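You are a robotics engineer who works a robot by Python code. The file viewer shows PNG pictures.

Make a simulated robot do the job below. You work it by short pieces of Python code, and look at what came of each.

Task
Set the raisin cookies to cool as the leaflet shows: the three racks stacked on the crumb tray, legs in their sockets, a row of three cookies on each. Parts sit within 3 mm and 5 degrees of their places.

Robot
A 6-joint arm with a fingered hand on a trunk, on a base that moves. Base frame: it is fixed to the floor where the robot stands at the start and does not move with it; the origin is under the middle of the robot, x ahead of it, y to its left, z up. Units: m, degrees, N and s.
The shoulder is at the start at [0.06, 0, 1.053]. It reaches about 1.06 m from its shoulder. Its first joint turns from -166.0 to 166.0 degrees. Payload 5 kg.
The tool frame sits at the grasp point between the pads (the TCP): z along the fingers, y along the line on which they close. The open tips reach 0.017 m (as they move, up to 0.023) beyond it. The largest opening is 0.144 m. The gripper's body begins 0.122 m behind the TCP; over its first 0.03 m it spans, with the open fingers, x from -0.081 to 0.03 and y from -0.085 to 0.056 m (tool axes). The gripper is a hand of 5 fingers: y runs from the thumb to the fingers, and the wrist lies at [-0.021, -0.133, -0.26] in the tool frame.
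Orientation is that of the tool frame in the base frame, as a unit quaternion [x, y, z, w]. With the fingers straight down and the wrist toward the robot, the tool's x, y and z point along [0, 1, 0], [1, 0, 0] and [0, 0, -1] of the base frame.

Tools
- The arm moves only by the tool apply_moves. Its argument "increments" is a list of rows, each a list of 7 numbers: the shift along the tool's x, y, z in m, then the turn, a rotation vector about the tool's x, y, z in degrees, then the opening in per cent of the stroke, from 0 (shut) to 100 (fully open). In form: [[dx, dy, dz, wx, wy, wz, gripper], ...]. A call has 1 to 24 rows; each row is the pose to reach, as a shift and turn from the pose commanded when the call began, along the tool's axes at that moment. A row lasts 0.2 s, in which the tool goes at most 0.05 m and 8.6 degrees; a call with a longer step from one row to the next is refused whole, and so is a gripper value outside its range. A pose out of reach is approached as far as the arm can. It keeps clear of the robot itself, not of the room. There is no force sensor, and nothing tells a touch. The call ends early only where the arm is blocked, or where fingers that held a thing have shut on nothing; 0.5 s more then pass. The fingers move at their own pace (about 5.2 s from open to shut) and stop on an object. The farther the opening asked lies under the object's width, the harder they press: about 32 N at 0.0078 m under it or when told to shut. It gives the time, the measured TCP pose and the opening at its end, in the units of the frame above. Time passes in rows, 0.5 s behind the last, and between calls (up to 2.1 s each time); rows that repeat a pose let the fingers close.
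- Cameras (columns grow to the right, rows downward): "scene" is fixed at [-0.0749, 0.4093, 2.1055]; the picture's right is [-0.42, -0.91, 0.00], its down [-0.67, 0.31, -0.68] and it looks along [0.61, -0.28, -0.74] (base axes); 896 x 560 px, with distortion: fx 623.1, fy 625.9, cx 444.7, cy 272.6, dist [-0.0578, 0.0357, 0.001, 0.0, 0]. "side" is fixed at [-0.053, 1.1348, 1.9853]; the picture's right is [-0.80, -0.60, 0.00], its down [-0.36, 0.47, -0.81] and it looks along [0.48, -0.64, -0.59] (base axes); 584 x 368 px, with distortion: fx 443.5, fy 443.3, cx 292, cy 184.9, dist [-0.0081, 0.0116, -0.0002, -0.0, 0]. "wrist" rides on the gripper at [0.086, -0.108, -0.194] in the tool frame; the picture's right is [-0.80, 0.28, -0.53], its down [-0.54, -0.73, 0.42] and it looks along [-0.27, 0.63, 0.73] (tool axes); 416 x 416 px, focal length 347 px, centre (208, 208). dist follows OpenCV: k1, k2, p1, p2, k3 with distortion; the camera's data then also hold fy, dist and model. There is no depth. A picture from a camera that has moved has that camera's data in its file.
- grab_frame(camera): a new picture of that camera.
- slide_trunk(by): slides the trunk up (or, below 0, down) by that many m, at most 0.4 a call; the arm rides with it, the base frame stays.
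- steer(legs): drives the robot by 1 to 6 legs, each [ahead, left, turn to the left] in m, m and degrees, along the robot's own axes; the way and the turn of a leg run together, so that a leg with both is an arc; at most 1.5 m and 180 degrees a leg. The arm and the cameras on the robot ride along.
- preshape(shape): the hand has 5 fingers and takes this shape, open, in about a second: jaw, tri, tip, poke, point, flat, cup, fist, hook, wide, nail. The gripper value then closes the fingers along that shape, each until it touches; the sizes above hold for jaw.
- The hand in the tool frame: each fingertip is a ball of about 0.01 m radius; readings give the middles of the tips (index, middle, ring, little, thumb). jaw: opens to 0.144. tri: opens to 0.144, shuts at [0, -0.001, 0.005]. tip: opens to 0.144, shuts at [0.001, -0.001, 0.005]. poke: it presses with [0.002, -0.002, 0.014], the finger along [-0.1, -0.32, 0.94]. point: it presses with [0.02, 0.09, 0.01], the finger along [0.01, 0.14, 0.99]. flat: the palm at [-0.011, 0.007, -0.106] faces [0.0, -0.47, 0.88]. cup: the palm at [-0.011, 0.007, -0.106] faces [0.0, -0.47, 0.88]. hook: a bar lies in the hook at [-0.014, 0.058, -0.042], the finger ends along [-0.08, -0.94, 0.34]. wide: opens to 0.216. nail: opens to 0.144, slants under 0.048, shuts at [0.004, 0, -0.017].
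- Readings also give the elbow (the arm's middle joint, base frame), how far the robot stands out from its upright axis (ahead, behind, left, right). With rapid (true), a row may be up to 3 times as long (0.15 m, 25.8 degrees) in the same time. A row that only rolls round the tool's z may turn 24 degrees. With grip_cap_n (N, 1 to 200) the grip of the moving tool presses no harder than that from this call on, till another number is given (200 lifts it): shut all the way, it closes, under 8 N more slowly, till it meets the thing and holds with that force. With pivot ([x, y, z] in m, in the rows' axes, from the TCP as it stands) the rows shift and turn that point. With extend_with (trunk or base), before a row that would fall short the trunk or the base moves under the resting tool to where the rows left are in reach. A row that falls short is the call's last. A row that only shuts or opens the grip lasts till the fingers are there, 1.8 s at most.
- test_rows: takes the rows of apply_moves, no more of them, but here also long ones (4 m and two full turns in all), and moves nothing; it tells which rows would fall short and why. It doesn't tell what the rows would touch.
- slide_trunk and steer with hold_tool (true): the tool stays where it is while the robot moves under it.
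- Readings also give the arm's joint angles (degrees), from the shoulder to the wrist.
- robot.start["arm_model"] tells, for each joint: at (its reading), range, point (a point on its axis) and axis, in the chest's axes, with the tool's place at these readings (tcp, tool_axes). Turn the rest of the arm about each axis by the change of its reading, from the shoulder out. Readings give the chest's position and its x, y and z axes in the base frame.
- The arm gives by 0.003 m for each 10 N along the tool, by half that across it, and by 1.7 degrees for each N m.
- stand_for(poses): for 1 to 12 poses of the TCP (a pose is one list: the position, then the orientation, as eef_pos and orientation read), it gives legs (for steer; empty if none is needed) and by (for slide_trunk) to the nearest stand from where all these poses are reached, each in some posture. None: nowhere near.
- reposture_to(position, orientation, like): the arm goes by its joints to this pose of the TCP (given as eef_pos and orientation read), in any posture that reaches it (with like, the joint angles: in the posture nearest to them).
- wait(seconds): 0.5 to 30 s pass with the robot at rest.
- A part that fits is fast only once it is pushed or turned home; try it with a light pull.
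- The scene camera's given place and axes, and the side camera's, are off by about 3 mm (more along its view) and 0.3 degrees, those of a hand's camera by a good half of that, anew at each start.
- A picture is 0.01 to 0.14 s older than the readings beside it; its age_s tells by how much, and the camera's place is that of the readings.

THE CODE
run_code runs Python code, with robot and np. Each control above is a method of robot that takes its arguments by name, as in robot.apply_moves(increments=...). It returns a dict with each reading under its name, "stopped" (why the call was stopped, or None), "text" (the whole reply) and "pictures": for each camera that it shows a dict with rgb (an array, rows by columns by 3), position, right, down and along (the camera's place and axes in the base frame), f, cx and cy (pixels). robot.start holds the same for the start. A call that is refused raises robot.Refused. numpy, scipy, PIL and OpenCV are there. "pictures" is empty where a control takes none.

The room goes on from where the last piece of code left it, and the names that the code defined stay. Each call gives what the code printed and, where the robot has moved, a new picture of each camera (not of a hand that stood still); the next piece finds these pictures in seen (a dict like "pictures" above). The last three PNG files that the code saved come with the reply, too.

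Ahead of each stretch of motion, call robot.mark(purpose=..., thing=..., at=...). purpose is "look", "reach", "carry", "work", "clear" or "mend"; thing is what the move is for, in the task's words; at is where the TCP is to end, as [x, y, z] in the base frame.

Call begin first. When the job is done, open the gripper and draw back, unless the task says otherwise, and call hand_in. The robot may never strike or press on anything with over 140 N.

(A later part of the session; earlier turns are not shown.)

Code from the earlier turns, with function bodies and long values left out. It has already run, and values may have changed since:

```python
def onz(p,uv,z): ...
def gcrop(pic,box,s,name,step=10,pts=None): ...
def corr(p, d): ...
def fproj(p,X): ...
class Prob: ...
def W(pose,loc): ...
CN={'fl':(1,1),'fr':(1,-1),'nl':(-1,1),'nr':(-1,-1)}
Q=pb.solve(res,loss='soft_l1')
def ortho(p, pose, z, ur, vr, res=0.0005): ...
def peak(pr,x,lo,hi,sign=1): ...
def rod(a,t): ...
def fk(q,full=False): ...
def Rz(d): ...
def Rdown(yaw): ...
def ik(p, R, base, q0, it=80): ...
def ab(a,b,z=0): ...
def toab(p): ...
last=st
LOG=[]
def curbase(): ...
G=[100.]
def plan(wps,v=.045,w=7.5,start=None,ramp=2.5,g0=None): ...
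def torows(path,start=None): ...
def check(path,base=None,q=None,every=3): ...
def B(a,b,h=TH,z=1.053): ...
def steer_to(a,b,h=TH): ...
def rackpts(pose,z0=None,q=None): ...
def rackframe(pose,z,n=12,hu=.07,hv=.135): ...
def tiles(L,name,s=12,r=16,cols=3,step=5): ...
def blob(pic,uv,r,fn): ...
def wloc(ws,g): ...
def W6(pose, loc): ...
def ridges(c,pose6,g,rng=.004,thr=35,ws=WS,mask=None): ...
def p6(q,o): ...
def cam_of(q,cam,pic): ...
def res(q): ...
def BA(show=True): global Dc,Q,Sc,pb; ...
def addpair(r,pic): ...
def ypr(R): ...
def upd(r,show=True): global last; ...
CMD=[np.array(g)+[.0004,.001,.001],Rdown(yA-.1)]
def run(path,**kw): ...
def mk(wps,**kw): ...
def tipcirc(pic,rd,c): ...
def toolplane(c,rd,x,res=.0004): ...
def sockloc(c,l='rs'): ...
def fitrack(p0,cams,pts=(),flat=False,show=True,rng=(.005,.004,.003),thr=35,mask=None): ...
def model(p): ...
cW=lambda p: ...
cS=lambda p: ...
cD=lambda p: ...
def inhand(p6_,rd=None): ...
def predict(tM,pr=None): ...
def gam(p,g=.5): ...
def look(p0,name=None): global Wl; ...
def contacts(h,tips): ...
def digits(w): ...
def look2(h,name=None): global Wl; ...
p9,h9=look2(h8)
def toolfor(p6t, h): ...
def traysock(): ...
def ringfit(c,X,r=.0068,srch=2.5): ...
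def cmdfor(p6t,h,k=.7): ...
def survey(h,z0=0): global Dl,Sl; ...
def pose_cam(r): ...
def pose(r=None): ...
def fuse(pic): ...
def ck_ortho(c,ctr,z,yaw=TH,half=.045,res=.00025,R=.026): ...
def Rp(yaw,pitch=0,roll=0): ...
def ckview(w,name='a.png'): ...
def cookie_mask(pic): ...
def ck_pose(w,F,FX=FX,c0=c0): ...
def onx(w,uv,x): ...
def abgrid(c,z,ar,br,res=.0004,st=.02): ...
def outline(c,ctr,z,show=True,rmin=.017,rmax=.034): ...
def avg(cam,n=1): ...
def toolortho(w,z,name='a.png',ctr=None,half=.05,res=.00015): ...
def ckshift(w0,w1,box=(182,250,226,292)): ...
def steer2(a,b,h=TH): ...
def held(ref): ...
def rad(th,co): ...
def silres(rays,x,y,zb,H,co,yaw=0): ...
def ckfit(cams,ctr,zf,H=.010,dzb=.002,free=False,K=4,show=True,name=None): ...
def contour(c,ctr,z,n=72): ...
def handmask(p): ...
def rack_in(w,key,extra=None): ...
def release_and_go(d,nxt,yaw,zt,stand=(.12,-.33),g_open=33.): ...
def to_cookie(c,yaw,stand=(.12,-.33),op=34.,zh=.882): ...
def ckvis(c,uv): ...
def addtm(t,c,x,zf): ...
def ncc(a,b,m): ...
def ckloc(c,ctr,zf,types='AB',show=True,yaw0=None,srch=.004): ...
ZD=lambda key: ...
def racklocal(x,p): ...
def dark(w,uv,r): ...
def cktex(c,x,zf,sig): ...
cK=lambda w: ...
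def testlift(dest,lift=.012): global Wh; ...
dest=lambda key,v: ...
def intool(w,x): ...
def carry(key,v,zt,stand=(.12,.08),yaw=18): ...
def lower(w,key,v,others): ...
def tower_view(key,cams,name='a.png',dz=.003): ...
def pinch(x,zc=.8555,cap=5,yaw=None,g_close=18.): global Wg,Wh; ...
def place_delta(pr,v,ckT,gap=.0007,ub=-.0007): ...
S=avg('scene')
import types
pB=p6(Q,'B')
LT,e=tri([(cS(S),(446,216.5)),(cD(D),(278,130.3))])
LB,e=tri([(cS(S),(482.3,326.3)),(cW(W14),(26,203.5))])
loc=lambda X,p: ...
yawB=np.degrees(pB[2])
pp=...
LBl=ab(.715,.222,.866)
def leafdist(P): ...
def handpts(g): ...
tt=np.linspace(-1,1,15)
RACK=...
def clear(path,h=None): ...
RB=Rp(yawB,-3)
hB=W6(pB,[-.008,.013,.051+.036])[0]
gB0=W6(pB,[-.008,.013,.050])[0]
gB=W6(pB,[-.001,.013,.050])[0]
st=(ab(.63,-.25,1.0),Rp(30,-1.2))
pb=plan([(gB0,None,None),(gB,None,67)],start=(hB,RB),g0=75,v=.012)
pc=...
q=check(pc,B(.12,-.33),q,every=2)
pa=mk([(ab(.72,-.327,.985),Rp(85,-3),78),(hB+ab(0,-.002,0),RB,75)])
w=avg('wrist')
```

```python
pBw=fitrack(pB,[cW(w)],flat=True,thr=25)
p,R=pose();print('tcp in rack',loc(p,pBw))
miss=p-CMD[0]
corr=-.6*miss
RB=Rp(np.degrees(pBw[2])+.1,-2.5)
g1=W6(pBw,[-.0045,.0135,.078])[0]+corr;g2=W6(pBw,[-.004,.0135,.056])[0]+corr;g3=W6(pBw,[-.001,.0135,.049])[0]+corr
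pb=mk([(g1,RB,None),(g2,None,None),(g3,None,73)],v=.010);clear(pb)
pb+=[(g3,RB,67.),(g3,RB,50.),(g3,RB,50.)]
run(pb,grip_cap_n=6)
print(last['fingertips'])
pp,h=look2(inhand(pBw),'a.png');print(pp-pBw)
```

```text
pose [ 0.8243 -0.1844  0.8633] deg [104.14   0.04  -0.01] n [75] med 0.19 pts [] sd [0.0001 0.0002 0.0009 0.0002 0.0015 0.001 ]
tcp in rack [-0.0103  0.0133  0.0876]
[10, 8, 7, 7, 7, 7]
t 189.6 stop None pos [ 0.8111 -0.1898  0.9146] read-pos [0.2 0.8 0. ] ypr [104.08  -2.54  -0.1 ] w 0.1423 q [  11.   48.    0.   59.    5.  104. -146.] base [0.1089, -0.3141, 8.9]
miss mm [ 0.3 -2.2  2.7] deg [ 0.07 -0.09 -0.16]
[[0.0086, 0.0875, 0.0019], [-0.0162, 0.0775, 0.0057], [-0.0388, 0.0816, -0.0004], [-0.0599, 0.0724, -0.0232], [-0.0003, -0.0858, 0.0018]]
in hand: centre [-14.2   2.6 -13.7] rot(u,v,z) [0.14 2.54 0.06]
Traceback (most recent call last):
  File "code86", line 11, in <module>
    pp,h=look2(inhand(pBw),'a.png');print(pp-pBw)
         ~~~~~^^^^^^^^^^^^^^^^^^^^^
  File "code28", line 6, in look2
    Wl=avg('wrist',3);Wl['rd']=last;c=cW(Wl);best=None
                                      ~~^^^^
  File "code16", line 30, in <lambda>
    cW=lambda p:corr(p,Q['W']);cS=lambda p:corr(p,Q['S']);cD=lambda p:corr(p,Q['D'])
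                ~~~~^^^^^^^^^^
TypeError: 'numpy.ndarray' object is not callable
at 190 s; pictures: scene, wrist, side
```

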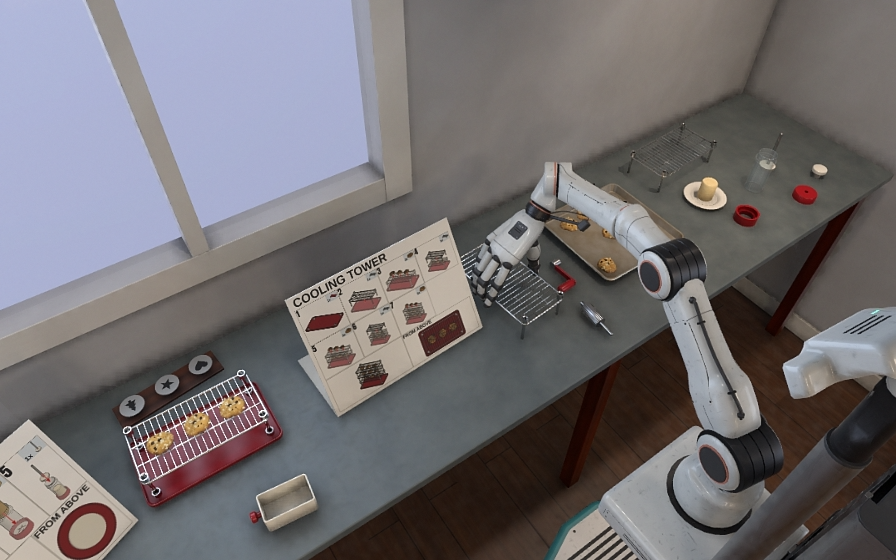

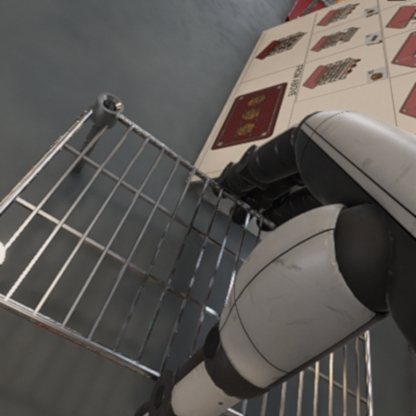

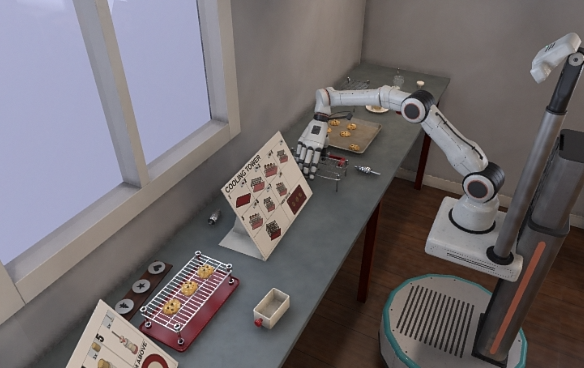

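```python
import linecache,ast
def restore(name):
    for i in range(200,-1,-1):
        L=linecache.getlines(f'code{i}')
        if not L: continue
        src=''.join(L)
        try: tr=ast.parse(src)
        except Exception: continue
        for n in tr.body:
            if isinstance(n,ast.FunctionDef) and n.name==name:
                s=ast.get_source_segment(src,n);print(s);exec(s,globals());return
restore('corr')
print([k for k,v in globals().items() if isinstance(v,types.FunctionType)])
pp,h=look2(inhand(pBw),'a.png');print(pp-pBw);print(Wl['rd']['t'],last['fingertips'])
```

```text
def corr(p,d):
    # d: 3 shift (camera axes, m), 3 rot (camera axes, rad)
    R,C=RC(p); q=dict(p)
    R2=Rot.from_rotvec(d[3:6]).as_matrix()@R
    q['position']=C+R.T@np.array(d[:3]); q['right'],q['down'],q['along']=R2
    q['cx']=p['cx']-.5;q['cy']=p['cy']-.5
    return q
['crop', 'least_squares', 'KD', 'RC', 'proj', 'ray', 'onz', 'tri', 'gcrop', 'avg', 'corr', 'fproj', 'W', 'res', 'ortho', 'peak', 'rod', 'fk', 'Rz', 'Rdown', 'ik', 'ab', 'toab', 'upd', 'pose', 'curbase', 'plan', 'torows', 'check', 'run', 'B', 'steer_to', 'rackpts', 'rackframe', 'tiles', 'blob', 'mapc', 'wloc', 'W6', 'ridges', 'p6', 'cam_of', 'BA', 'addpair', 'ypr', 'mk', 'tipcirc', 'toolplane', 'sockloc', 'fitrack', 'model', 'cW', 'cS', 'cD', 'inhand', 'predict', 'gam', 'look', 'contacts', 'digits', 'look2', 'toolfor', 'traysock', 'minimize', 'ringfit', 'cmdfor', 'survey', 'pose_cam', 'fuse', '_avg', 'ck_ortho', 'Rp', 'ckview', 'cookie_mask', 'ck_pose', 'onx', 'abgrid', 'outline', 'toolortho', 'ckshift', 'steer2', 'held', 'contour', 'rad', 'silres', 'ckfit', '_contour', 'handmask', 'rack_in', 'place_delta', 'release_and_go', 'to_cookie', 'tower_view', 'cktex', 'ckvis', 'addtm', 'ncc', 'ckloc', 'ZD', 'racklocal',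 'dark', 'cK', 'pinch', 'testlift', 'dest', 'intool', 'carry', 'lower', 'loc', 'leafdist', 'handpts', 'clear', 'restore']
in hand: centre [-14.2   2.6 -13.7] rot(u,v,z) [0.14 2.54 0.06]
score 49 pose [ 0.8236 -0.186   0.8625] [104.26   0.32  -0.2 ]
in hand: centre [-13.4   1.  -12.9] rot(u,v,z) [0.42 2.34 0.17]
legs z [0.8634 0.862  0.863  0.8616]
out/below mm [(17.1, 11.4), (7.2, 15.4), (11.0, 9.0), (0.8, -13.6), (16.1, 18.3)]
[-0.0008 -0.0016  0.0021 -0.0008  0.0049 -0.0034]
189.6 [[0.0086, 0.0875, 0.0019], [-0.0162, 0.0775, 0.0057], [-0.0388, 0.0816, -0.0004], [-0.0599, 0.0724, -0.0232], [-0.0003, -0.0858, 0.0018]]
at 190 s; pictures: a.png
```

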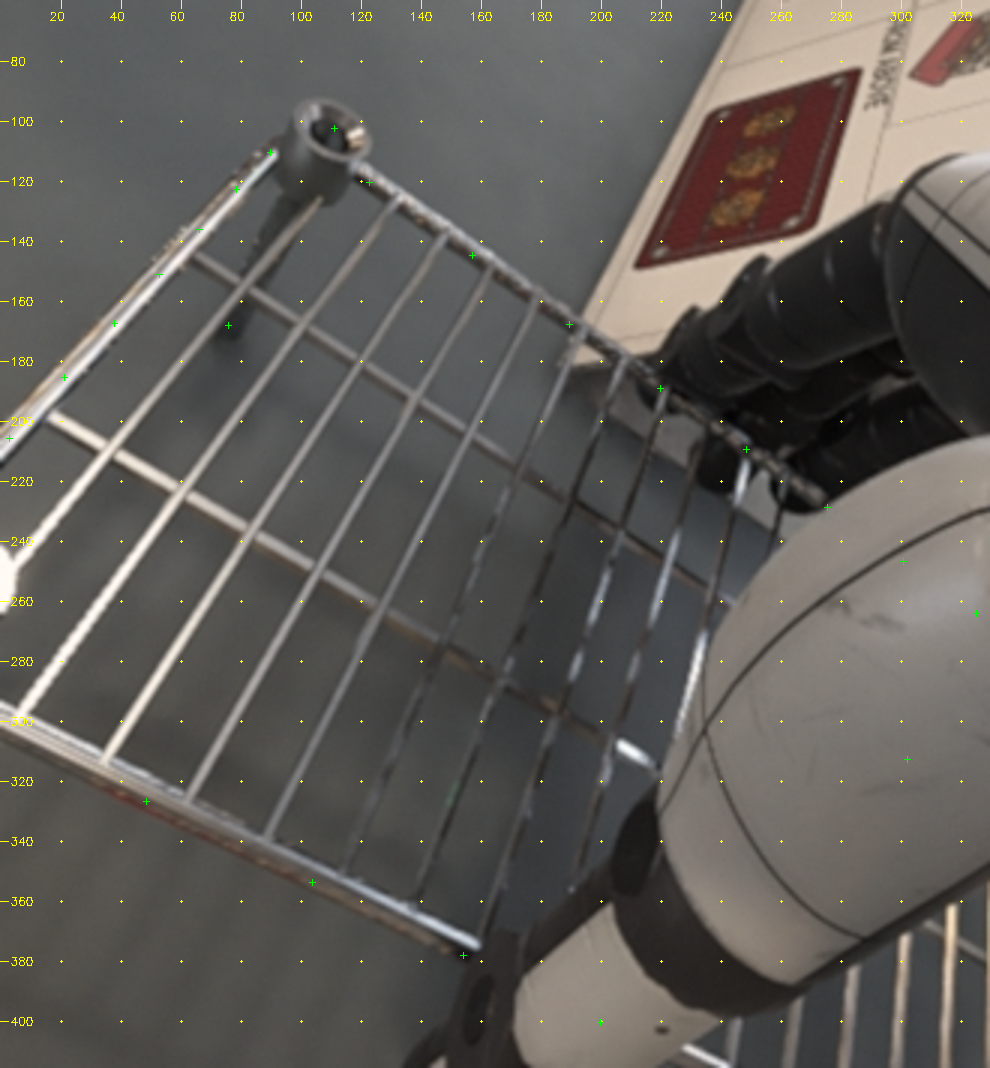

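```python
Q['R2']=np.array([.7307,.6109,.160,.940])
robot.mark(purpose='carry',thing='second rack',at=W6(p6(Q,'R2'),[0,.013,.055])[0].tolist())
run(mk([(CMD[0]+[0,0,.014],None,None)],v=.007))
pp,h=look2(h,'a.png');print(last['fingertips'])
```

```text
t 191.0 stop None pos [ 0.8128 -0.1902  0.9263] read-pos [-0.4  0.   0.1] ypr [104.09  -2.51  -0.15] w 0.1419 q [  11.   48.    0.   58.    5.  105. -146.] base [0.1089, -0.3141, 8.9]
miss mm [ 2.  -2.7  0.4] deg [ 0.04 -0.14 -0.16]
score 48 pose [ 0.8288 -0.1859  0.8739] [104.21  -2.75   0.18]
in hand: centre [-13.5   1.1 -12.5] rot(u,v,z) [-2.6   2.69  0.18]
legs z [0.8676 0.8797 0.868  0.8801]
out/below mm [(17.0, 9.3), (7.8, 13.6), (10.9, 9.4), (0.6, -11.9), (15.8, 17.3)]
[[0.0086, 0.0875, 0.0019], [-0.0158, 0.0782, 0.0047], [-0.0388, 0.0816, -0.0004], [-0.0599, 0.0724, -0.0232], [0.0001, -0.0855, 0.0014]]
at 191 s; pictures: scene, wrist, side, a.png
```

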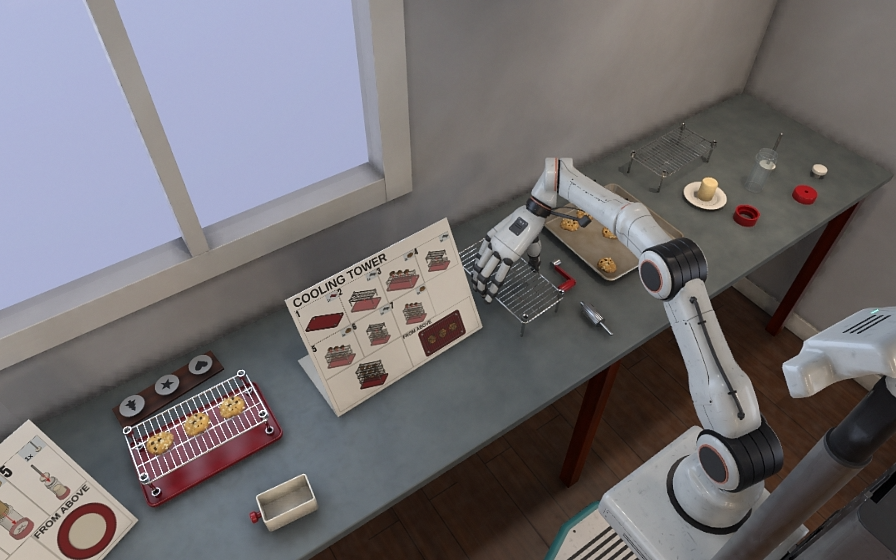

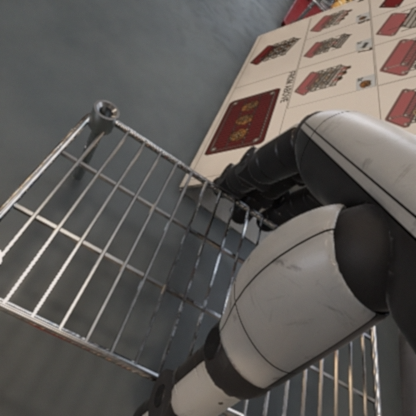

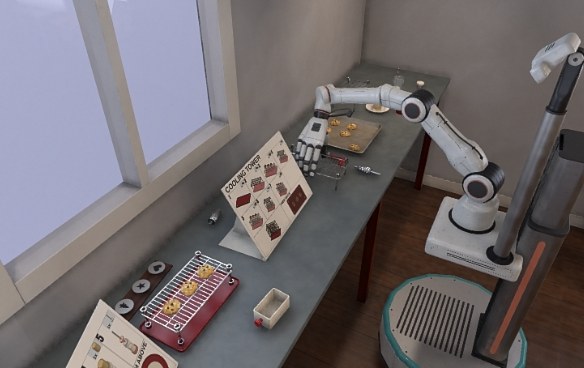

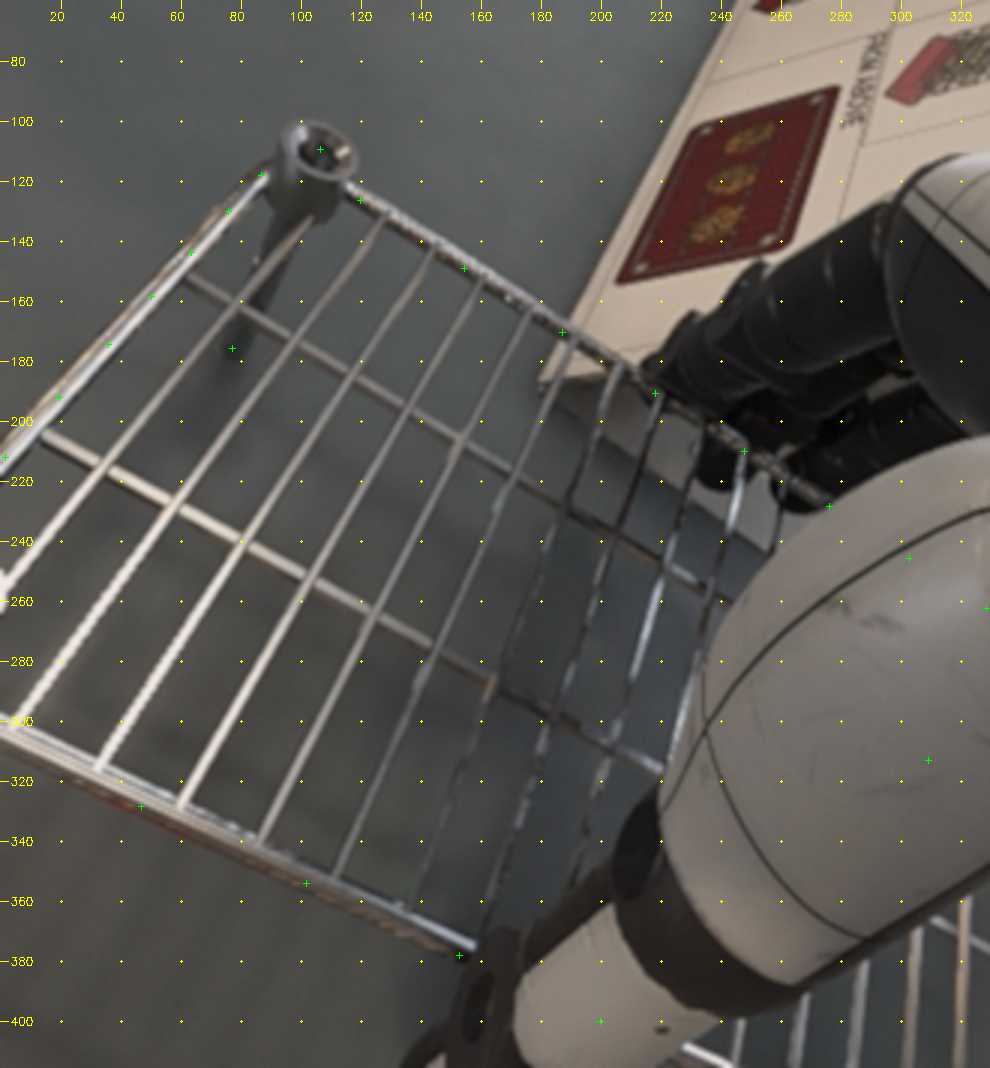

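```python
def rp(a,b,z,yaw): 
    c=ab(a,b);return np.array([c[0],c[1],np.radians(yaw),z,0,0])
p1,R1_=toolfor(rp(.735,-.326,.900,92),h);p2,R2_=toolfor(rp(.635,-.30,.930,9.2),h)
pc=mk([(p1,R1_,None),(p2,R2_,None)],v=.028,w=7,ramp=3);clear(pc,h);check(pc,every=4)
print([round(W6(predict(h,x[:2]),RACK)[:,2].min(),3) for x in pc])
run(pc)
pp,h=look2(h,'a.png');print(last['fingertips'])
```

```text
[(14, 42), (19, 46), (31, 55), (38, 61), (46, 69), (54, 77), (61, 85), (68, 92), (74, 98), (78, 103), (80, 105), (82, 100), (83, 90), (85, 80), (86, 70), (87, 64), (88, 60)]
0 [ 0.761 -0.32   0.93 ] [  11.   46.    0.   62.    6.  104. -144.] dq 3 e 0.0
4 [ 0.699 -0.321  0.962] [  14.   26.    0.   89.   19.   82. -125.] dq 7 e 0.0
8 [ 0.659 -0.312  0.975] [  13.    9.    0.  111.   31.   57. -100.] dq 7 e 0.0
12 [ 0.637 -0.298  0.982] [  6.  -4.   0. 124.  29.  33. -60.] dq 13 e 0.0
13 [ 0.635 -0.294  0.983] [  4.  -5.   0. 126.  21.  28. -44.] dq 16 e 0.0
14 [ 0.634 -0.29   0.983] [  1.  -7.   0. 127.  11.  25. -26.] dq 18 e 0.0
16 [ 0.635 -0.286  0.983] [ -2.  -7.   0. 128.  -3.  23.  -5.] dq 7 e 0.0
[np.float64(0.873), np.float64(0.884), np.float64(0.898), np.float64(0.904), np.float64(0.908), np.float64(0.912), np.float64(0.916), np.float64(0.919), np.float64(0.921), np.float64(0.924), np.float64(0.925), np.float64(0.927), np.float64(0.928), np.float64(0.929), np.float64(0.93), np.float64(0.93), np.float64(0.93)]
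t 194.8 stop None pos [ 0.6743 -0.1779  0.9847] read-pos [-0.1  0.4  0.1] ypr [ 9.1  -2.68  2.7 ] w 0.1344 q [ -1.  -7.   0. 127.  -3.  23.  -6.] base [0.1089, -0.3141, 8.9]
miss mm [ 1.2 -0.6  1.6] deg [0.1  0.01 0.15]
score 54 pose [ 0.6732 -0.2005  0.9311] [ 9.83 -6.7   3.54]
in hand: centre [-13.9  -0.2 -11.5] rot(u,v,z) [-9.42  6.19  0.54]
legs z [0.9126 0.942  0.9201 0.9495]
out/below mm [(16.0, 2.7), (9.9, 8.0), (11.4, 6.6), (0.7, -10.1), (12.3, 20.0)]
[[0.009, 0.0845, 0.0043], [-0.0152, 0.0783, 0.005], [-0.0389, 0.0804, -0.0002], [-0.0605, 0.072, -0.0217], [0.0005, -0.0845, 0.0022]]
at 195 s; pictures: scene, wrist, side, a.png
```

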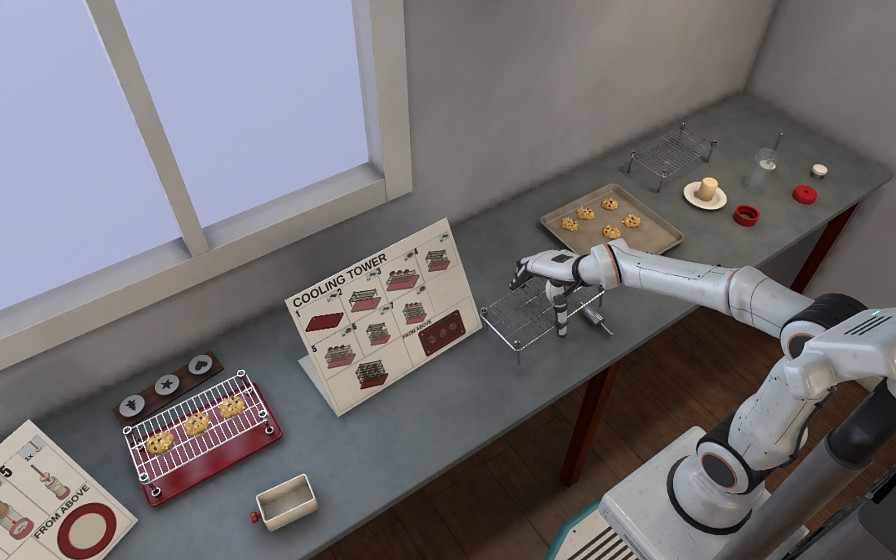

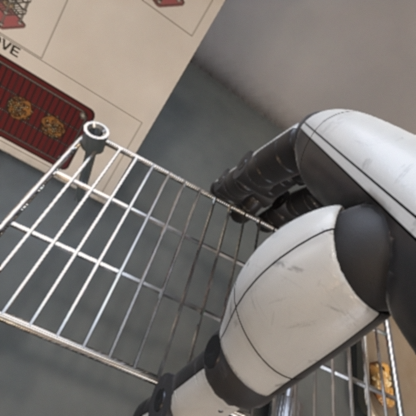

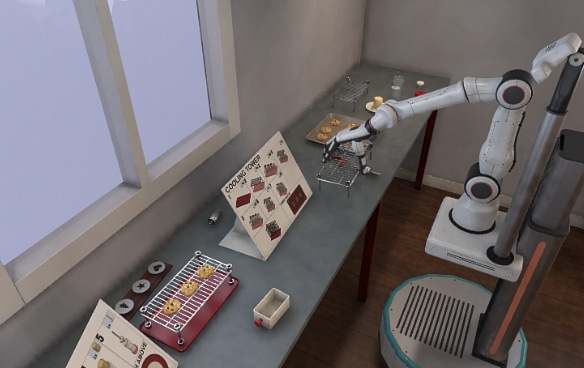

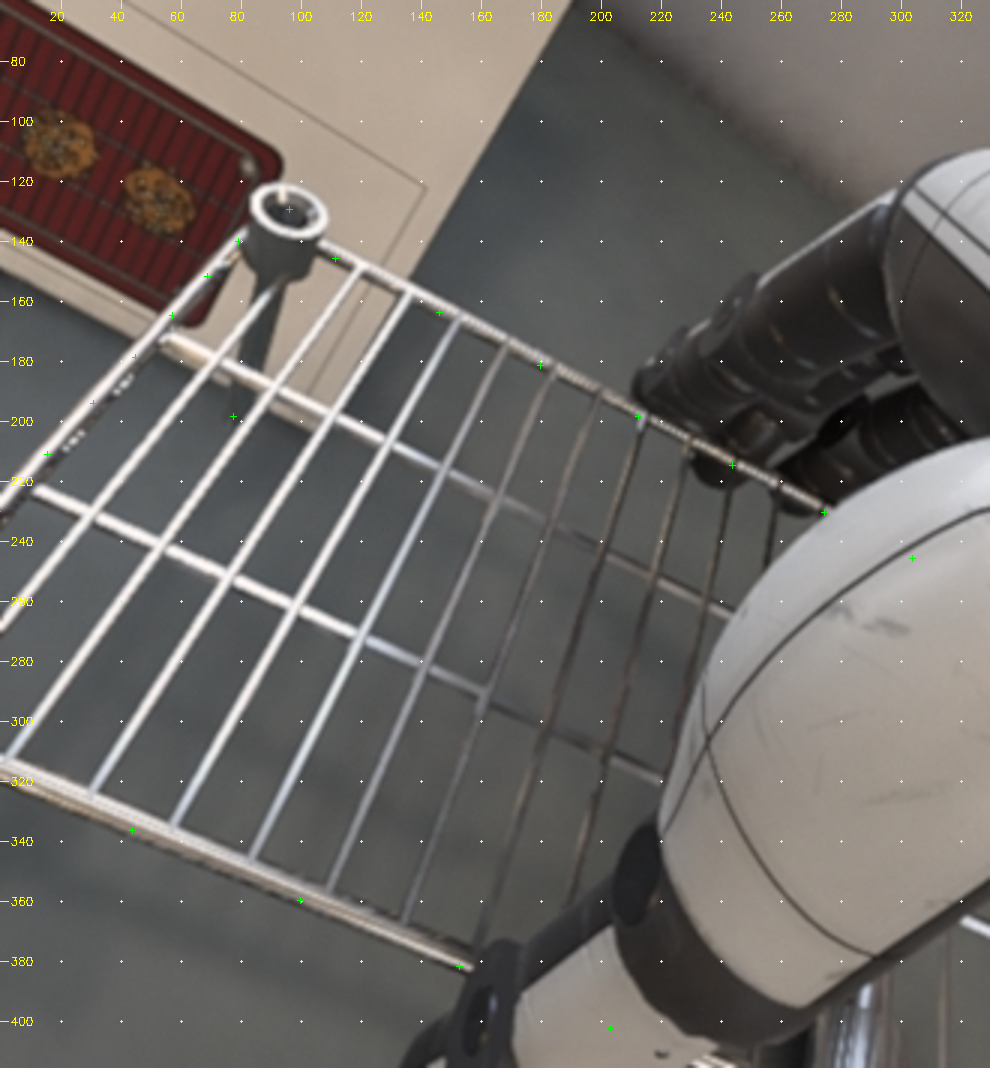

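```python
WB2=Wl;hB2=h
pt,Rt=toolfor(np.array([.7307,.6109,.16,.972,0,0]),h)
print(ik(pt,Rt,B(.06,.12),np.array(last['joint angles'],float)))
steer2(.06,.12,9.0)
pp,h=look2(h,'a.png');print(last['fingertips'])
```

```text
(array([-30.3198,  32.1463,   0.    ,  72.5633, -35.6675,  41.5814,  38.801 ]), np.float64(8.642821246299618e-07))
t 197.5 stop None pos [0.6024 0.2522 0.9843] read-pos [ 0.3 -0.2 -0. ] ypr [ 8.62 -2.68  2.68] w 0.1351 q [ -1.  -7.   0. 127.  -3.  23.  -6.] base [0.0391, 0.1215, 8.8]
score 75 pose [0.601  0.2294 0.9313] [ 9.27 -6.98  3.32]
in hand: centre [-13.8  -0.5 -12.1] rot(u,v,z) [-9.66  5.98  0.47]
legs z [0.9125 0.9431 0.9195 0.9501]
out/below mm [(16.3, 3.5), (9.7, 9.1), (11.8, 7.6), (1.2, -9.0), (12.9, 20.4)]
[[0.009, 0.0845, 0.0043], [-0.0159, 0.0778, 0.005], [-0.0389, 0.0804, -0.0002], [-0.0605, 0.072, -0.0217], [0.0002, -0.0854, 0.0022]]
at 198 s; pictures: scene, wrist, side, a.png
```

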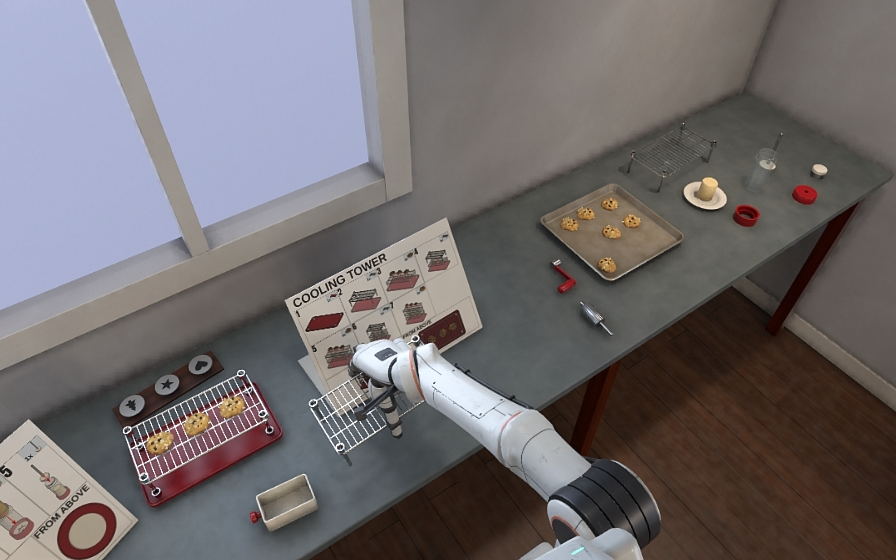

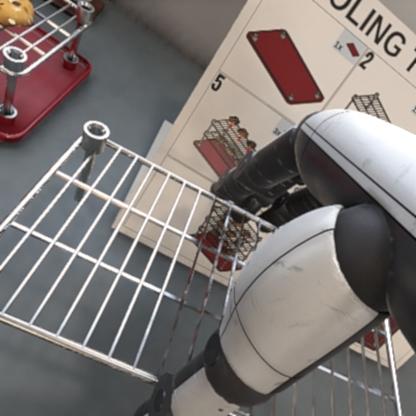

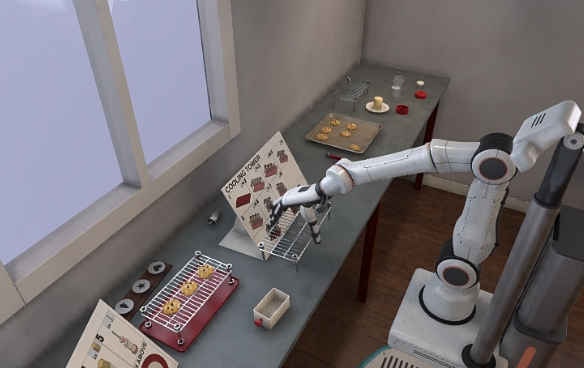

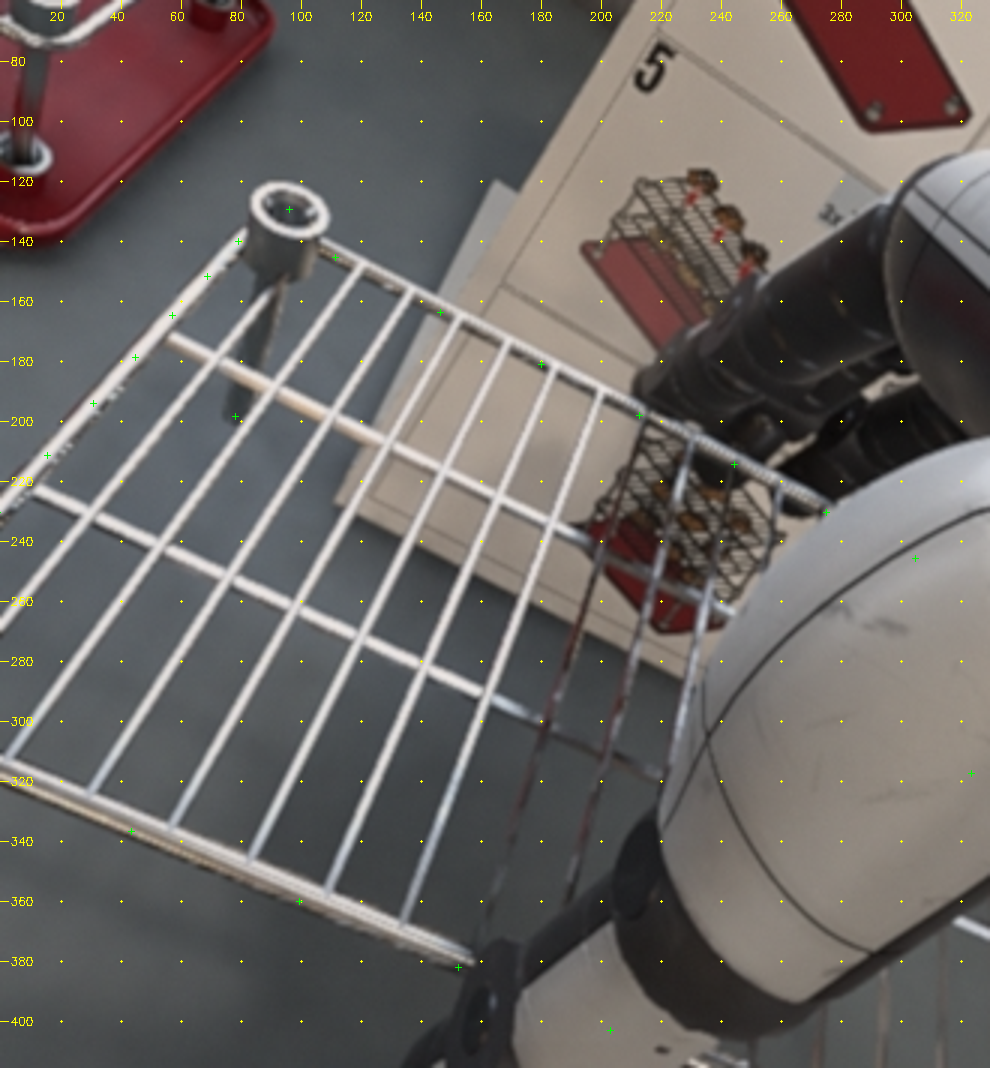

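```python
yT=np.degrees(Q['R1'][2])
w1=toolfor(rp(.66,.30,.980,yT)+[0,0,0,0,-.04,.02],h);w2_=toolfor(rp(.74,.44,.988,yT),h);w3=cmdfor(np.array([.7307,.6109,.16,.974,0,0]),h)
pc=mk([(*w1,None),(*w2_,None),(*w3,None)],v=.036,w=3,ramp=3.5);clear(pc,h);check(pc,every=4)
run(pc)
pp,h=survey(h);print(last['fingertips'])
```

```text
[(49, 59), (50, 65), (51, 65), (51, 63), (49, 61), (48, 56), (61, 49), (82, 37), (105, 40), (126, 61), (147, 80), (161, 99), (170, 110), (177, 116), (181, 119)]
0 [0.637 0.159 0.988] [ -2.  -7.   0. 127.  -4.  24.  -4.] dq 2 e 0.0
4 [0.655 0.272 1.027] [-17.  -5.   0. 119. -22.  29.  23.] dq 7 e 0.0
8 [0.701 0.404 1.042] [-29.   8.   0. 104. -36.  34.  44.] dq 5 e 0.0
12 [0.799 0.489 1.035] [-32.  28.   0.  78. -36.  41.  41.] dq 6 e 0.0
14 [0.823 0.498 1.03 ] [-31.  33.   0.  71. -35.  43.  38.] dq 2 e 0.0
t 201.7 stop None pos [0.7301 0.6279 1.0297] read-pos [0.7 0.4 0.5] ypr [ 8.08 -6.06  9.76] w 0.135 q [-31.  32.   0.  72. -36.  42.  39.] base [0.0391, 0.1215, 8.8]
miss mm [0.1 1.2 0.2] deg [ 0.06 -0.15 -0.11]
score 83 pose [0.731  0.6122 0.974 ] [ 8.99 -0.   -0.18]
in hand: centre [-13.8  -0.5 -11.9] rot(u,v,z) [-9.7   5.94  0.4 ]
legs z [0.9742 0.9742 0.9738 0.9738]
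out/below mm [(16.2, 3.4), (9.6, 8.9), (11.7, 7.4), (-0.1, -8.7), (13.0, 20.2)]
[[0.009, 0.0845, 0.0043], [-0.0159, 0.0778, 0.005], [-0.0389, 0.0804, -0.0002], [-0.061, 0.0707, -0.0215], [0.0002, -0.0854, 0.0022]]
at 202 s; pictures: scene, wrist, side, a.png, b.png, c.png
```

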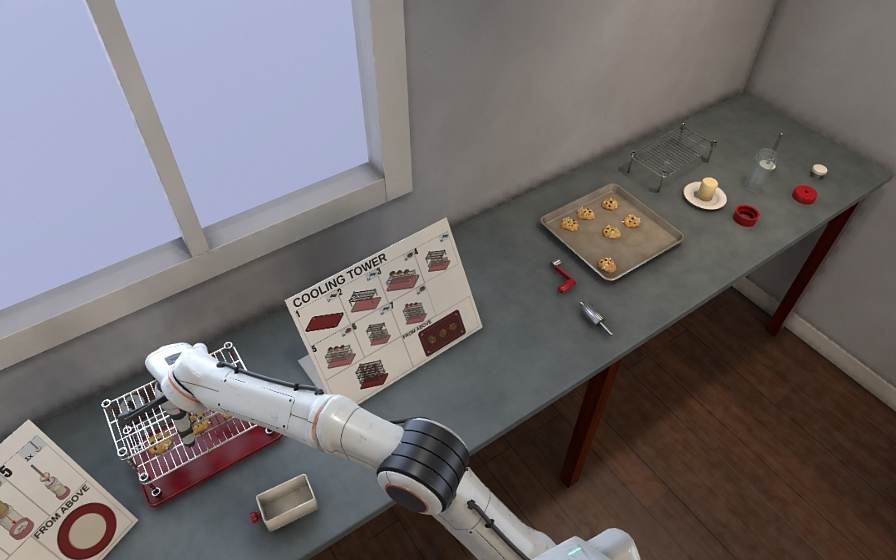

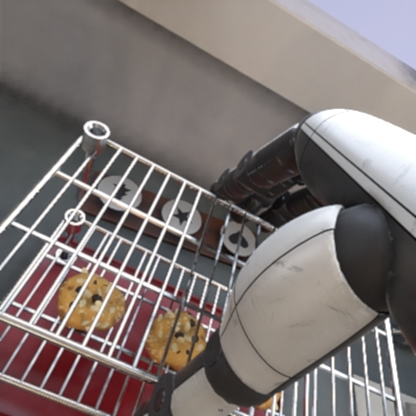

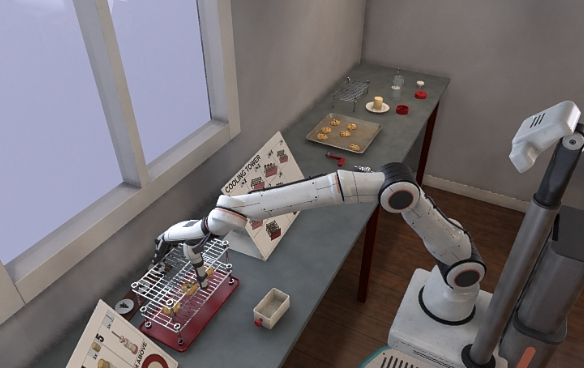

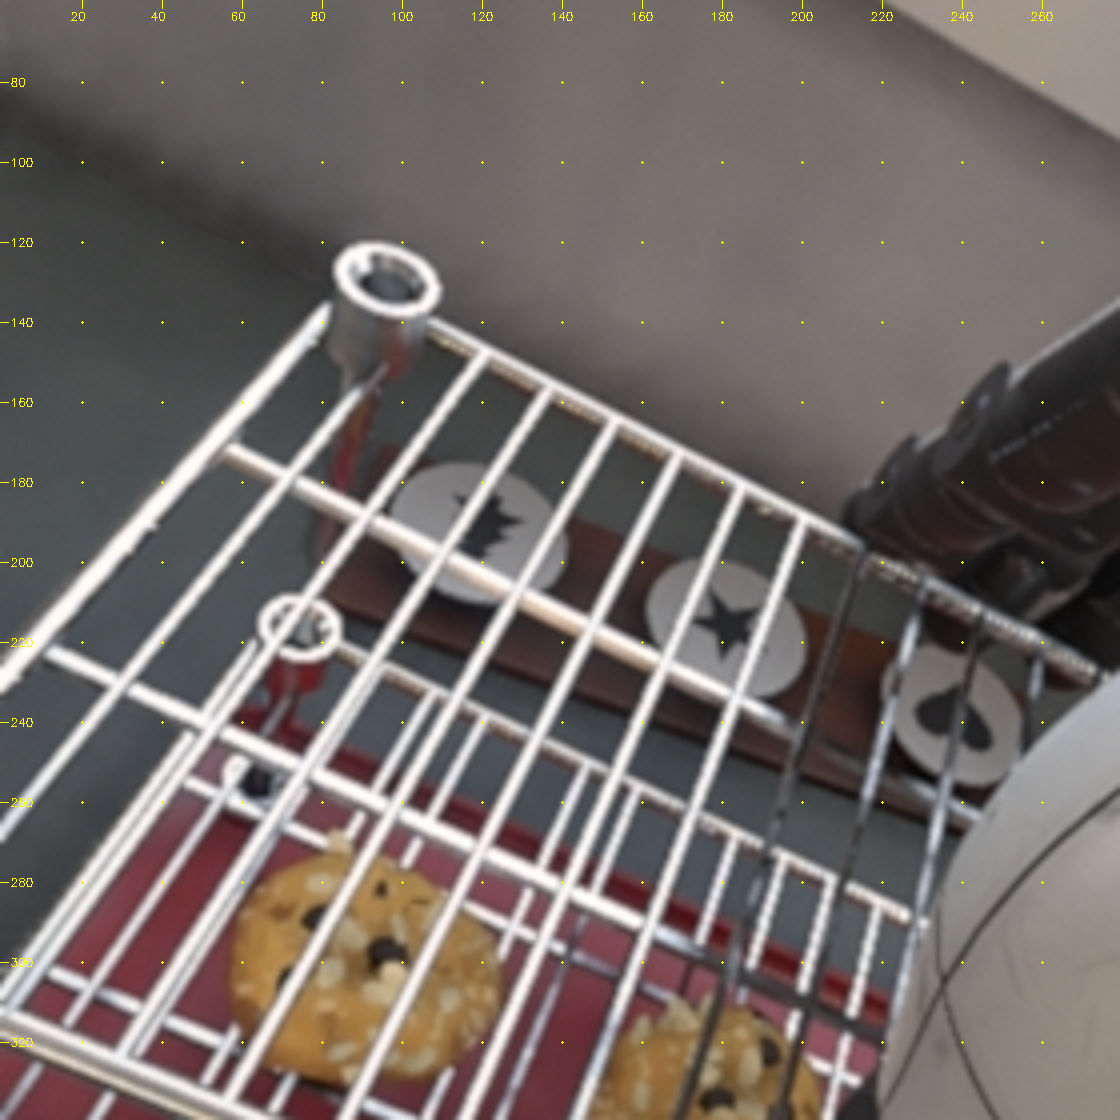

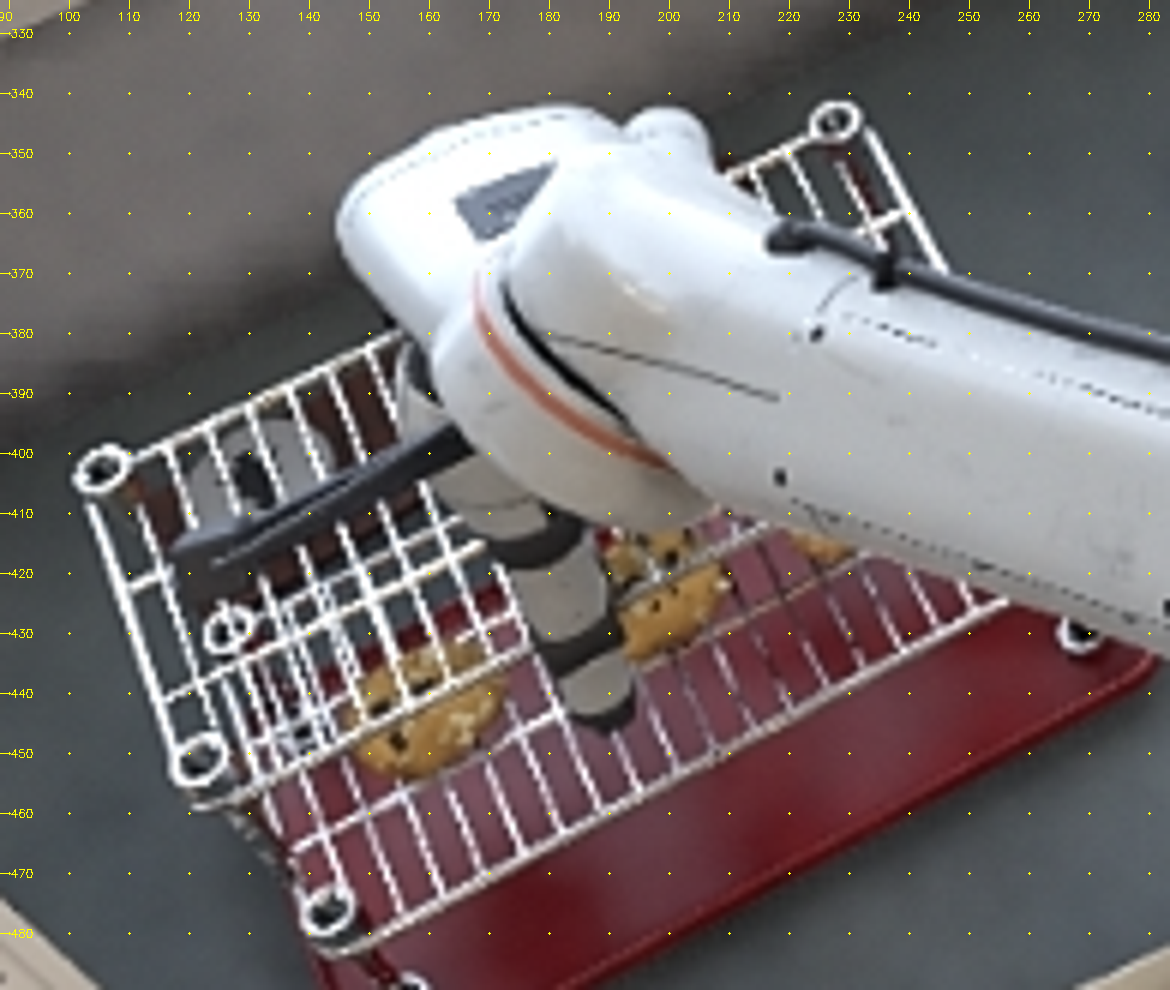

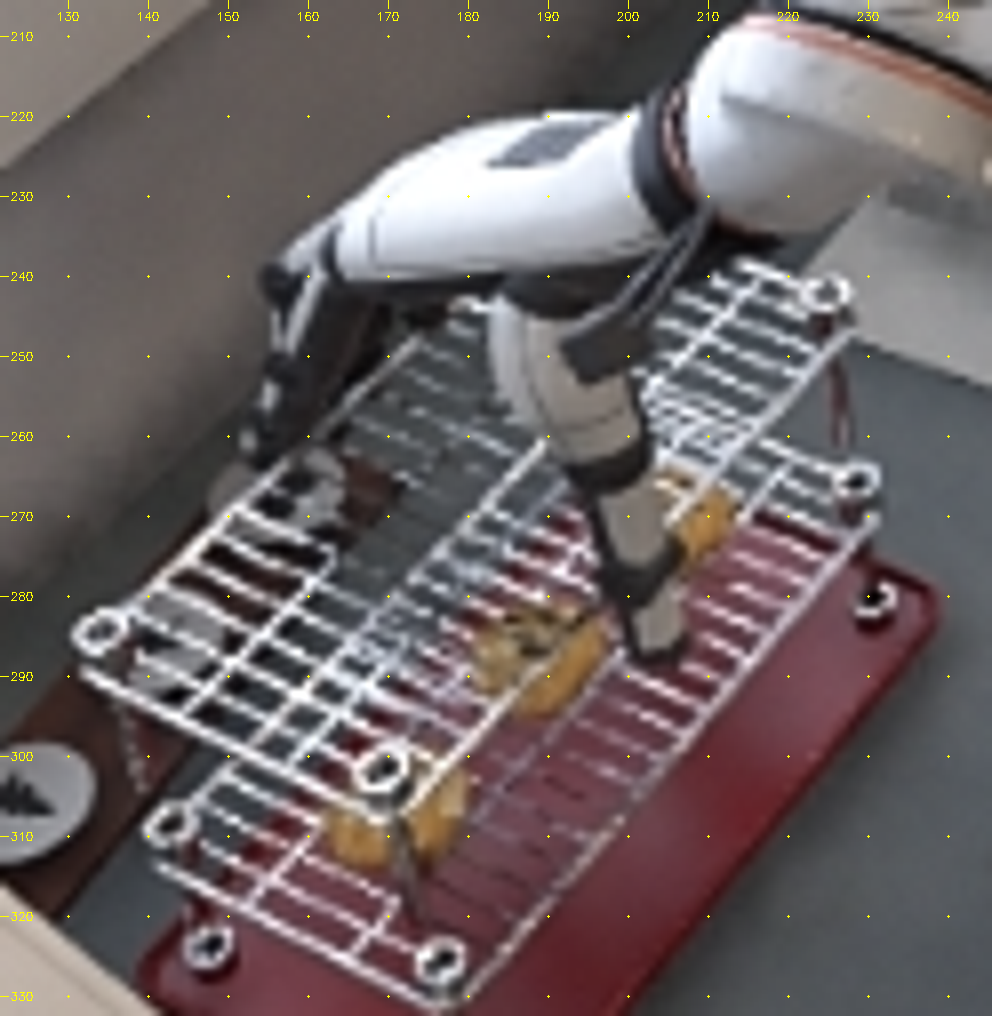

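```python
def rings(p,cams,thr=70,show=True):
    pts=[]
    for nm,c in cams:
        for k in CN:
            X=W6(p,sockloc(k))[0];u=fproj(c,X)[0]
            if nm=='W' and not(u.min()>14 and u.max()<402 and not handmask(u)): continue
            uv,s,dd=ringfit(c,X,srch=2 if nm=='W' else 1.5)
            if s>thr: pts.append((c,sockloc(k),uv,.4 if nm=='W' else .15))
            if show: print(nm,k,round(s),dd.round(2),'*' if s>thr else '',end=' | ')
        if show: print()
    return pts
cams=[('W',cW(Wl)),('S',cS(Sl)),('D',cD(Dl))]
pts=rings(pp,cams);pf=fitrack(pp,[cW(Wl)],pts);pf2=fitrack(pp,[],[x for x in pts if x[0]['f']>400],rng=(.003,))
pts1=rings(p6(Q,'R1'),cams);p1f=fitrack(p6(Q,'R1'),[],pts1,flat=True,rng=(.003,))
```

```text
W fl 149 [0.91 0.4 ] * | 
S fl 178 [-0.51 -0.63] * | S fr 133 [-0.39 -0.6 ] * | S nl 154 [-0.69 -0.62] * | S nr 44 [ 3.42 -1.75]  | 
D fl 121 [-0.62 -0.26] * | D fr 55 [-7.4  -0.85]  | D nl 131 [-0.59 -0.13] * | D nr 98 [-0.72  0.03] * | 
pose [0.731  0.6122 0.974 ] deg [ 8.98  0.01 -0.16] n [95] med 0.19 pts [-2.2 -1.   3.4  4.1  2.7  4.   4.5  4.   4.1  1.7  3.8  0.8  4.8 -0.2] sd [0.0002 0.0001 0.0007 0.0001 0.001  0.0029]
pose [0.7329 0.613  0.9741] deg [ 8.95  0.04 -0.33] n [] med 0.23 pts [-0.2 -0.3 -0.8  0.7  0.9 -0.1 -0.2  0.2 -0.7 -0.   1.1 -0.5] sd [0.0004 0.0002 0.0019 0.0004 0.0027 0.0035]
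W fl 120 [0.99 1.36] * | 
S fl 134 [ 0.05 -0.11] * | S fr 58 [ 2.85 -1.16]  | S nl 147 [-0.04  0.06] * | S nr 35 [1.4  0.52]  | 
D fl 112 [-0.09 -0.13] * | D fr 26 [ 1.52 -1.14]  | D nl 116 [-0.03 -0.06] * | D nr 106 [ 0.03 -0.11] * | 
pose [0.7306 0.6106 0.8709] deg [ 9.05 -0.02  0.01] n [] med 0.37 pts [-1.4 -3.   0.9  0.1  0.8 -0.8  1.   0.3  0.2  0.2  0.6  0.9] sd [0.0003 0.0002 0.0017 0.0003 0.001  0.001 ]
at 202 s; pictures: none, as the robot has not moved
```

```python
a_=onz(cW(Wl),pts[0][2],.974+.0803);b_=onz(cW(Wl),pts1[0][2],.871+.0803);print('wrist rel',(a_-b_)*1e3)
est=pf2.copy();est[:2]-=[.0004,.0002];est[4:]=(pf[4:]+pf2[4:])/2
he=inhand(est)
g,Rg=cmdfor(np.array([.7307,.6109,.160,.954,0,0]),he,k=1)
run(mk([(g+[0,0,.008],Rg,None),(g,None,None)],v=.008))
pp,h=survey(h)
cams=[('W',cW(Wl)),('S',cS(Sl)),('D',cD(Dl))]
pts=rings(pp,cams);pf2=fitrack(pp,[],[x for x in pts if x[0]['f']>400],rng=(.003,))
pts1=rings(p6(Q,'R1'),cams)
a_=onz(cW(Wl),pts[0][2],pf2[3]+.0803);b_=onz(cW(Wl),pts1[0][2],.871+.0803);print('wrist rel',(a_-b_)*1e3)
```

```text
wrist rel [  1.4957   2.1115 103.    ]
in hand: centre [-13.4   1.  -11.8] rot(u,v,z) [-9.68  5.87  0.37]
t 203.2 stop None pos [0.7273 0.6249 1.0088] read-pos [-1.1  0.3  0.1] ypr [ 8.52 -5.84  9.52] w 0.135 q [-31.  32.   0.  74. -36.  39.  40.] base [0.0391, 0.1215, 8.8]
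miss mm [-1.   0.1 -0.5] deg [-0.15 -0.2   0.09]
score 80 pose [0.7281 0.6087 0.9533] [ 9.46 -0.42  0.18]
in hand: centre [-13.8  -0.5 -12. ] rot(u,v,z) [-9.88  6.08  0.46]
legs z [0.9522 0.954  0.9526 0.9544]
out/below mm [(16.2, 3.2), (9.6, 8.8), (11.7, 7.4), (1.3, -10.7), (13.0, 20.4)]
W fl 160 [0.59 0.04] * | 
S fl 156 [-0.48 -0.5 ] * | S fr 145 [-0.61 -0.63] * | S nl 162 [-0.63 -0.52] * | S nr 50 [ 6.8  -4.61]  | 
D fl 129 [-0.7  -0.01] * | D fr 53 [-1.61 -0.43]  | D nl 125 [-0.76  0.1 ] * | D nr 128 [-0.7  -0.04] * | 
pose [0.7302 0.6095 0.9531] deg [ 9.38 -0.64  0.06] n [] med 0.06 pts [-0.  -0.1 -0.2  0.3  0.3  0.1 -0.2  0.  -0.2 -0.   0.3 -0.3] sd [0.0004 0.0002 0.0019 0.0004 0.0028 0.0036]
W fl 120 [-0.81  1.16] * | 
S fl 65 [-0.4   0.35]  | S fr 64 [ 0.42 -0.4 ]  | S nl 112 [0.   0.21] * | S nr 36 [ 1.06 -1.21]  | 
D fl 76 [-0.06  0.02] * | D fr 32 [-2.47  1.82]  | D nl 99 [-0.08 -0.01] * | D nr 76 [-0.11 -0.09] * | 
wrist rel [-2.3122 -1.8049 82.1209]
at 203 s; pictures: scene, wrist, side, a.png, b.png, c.png
```

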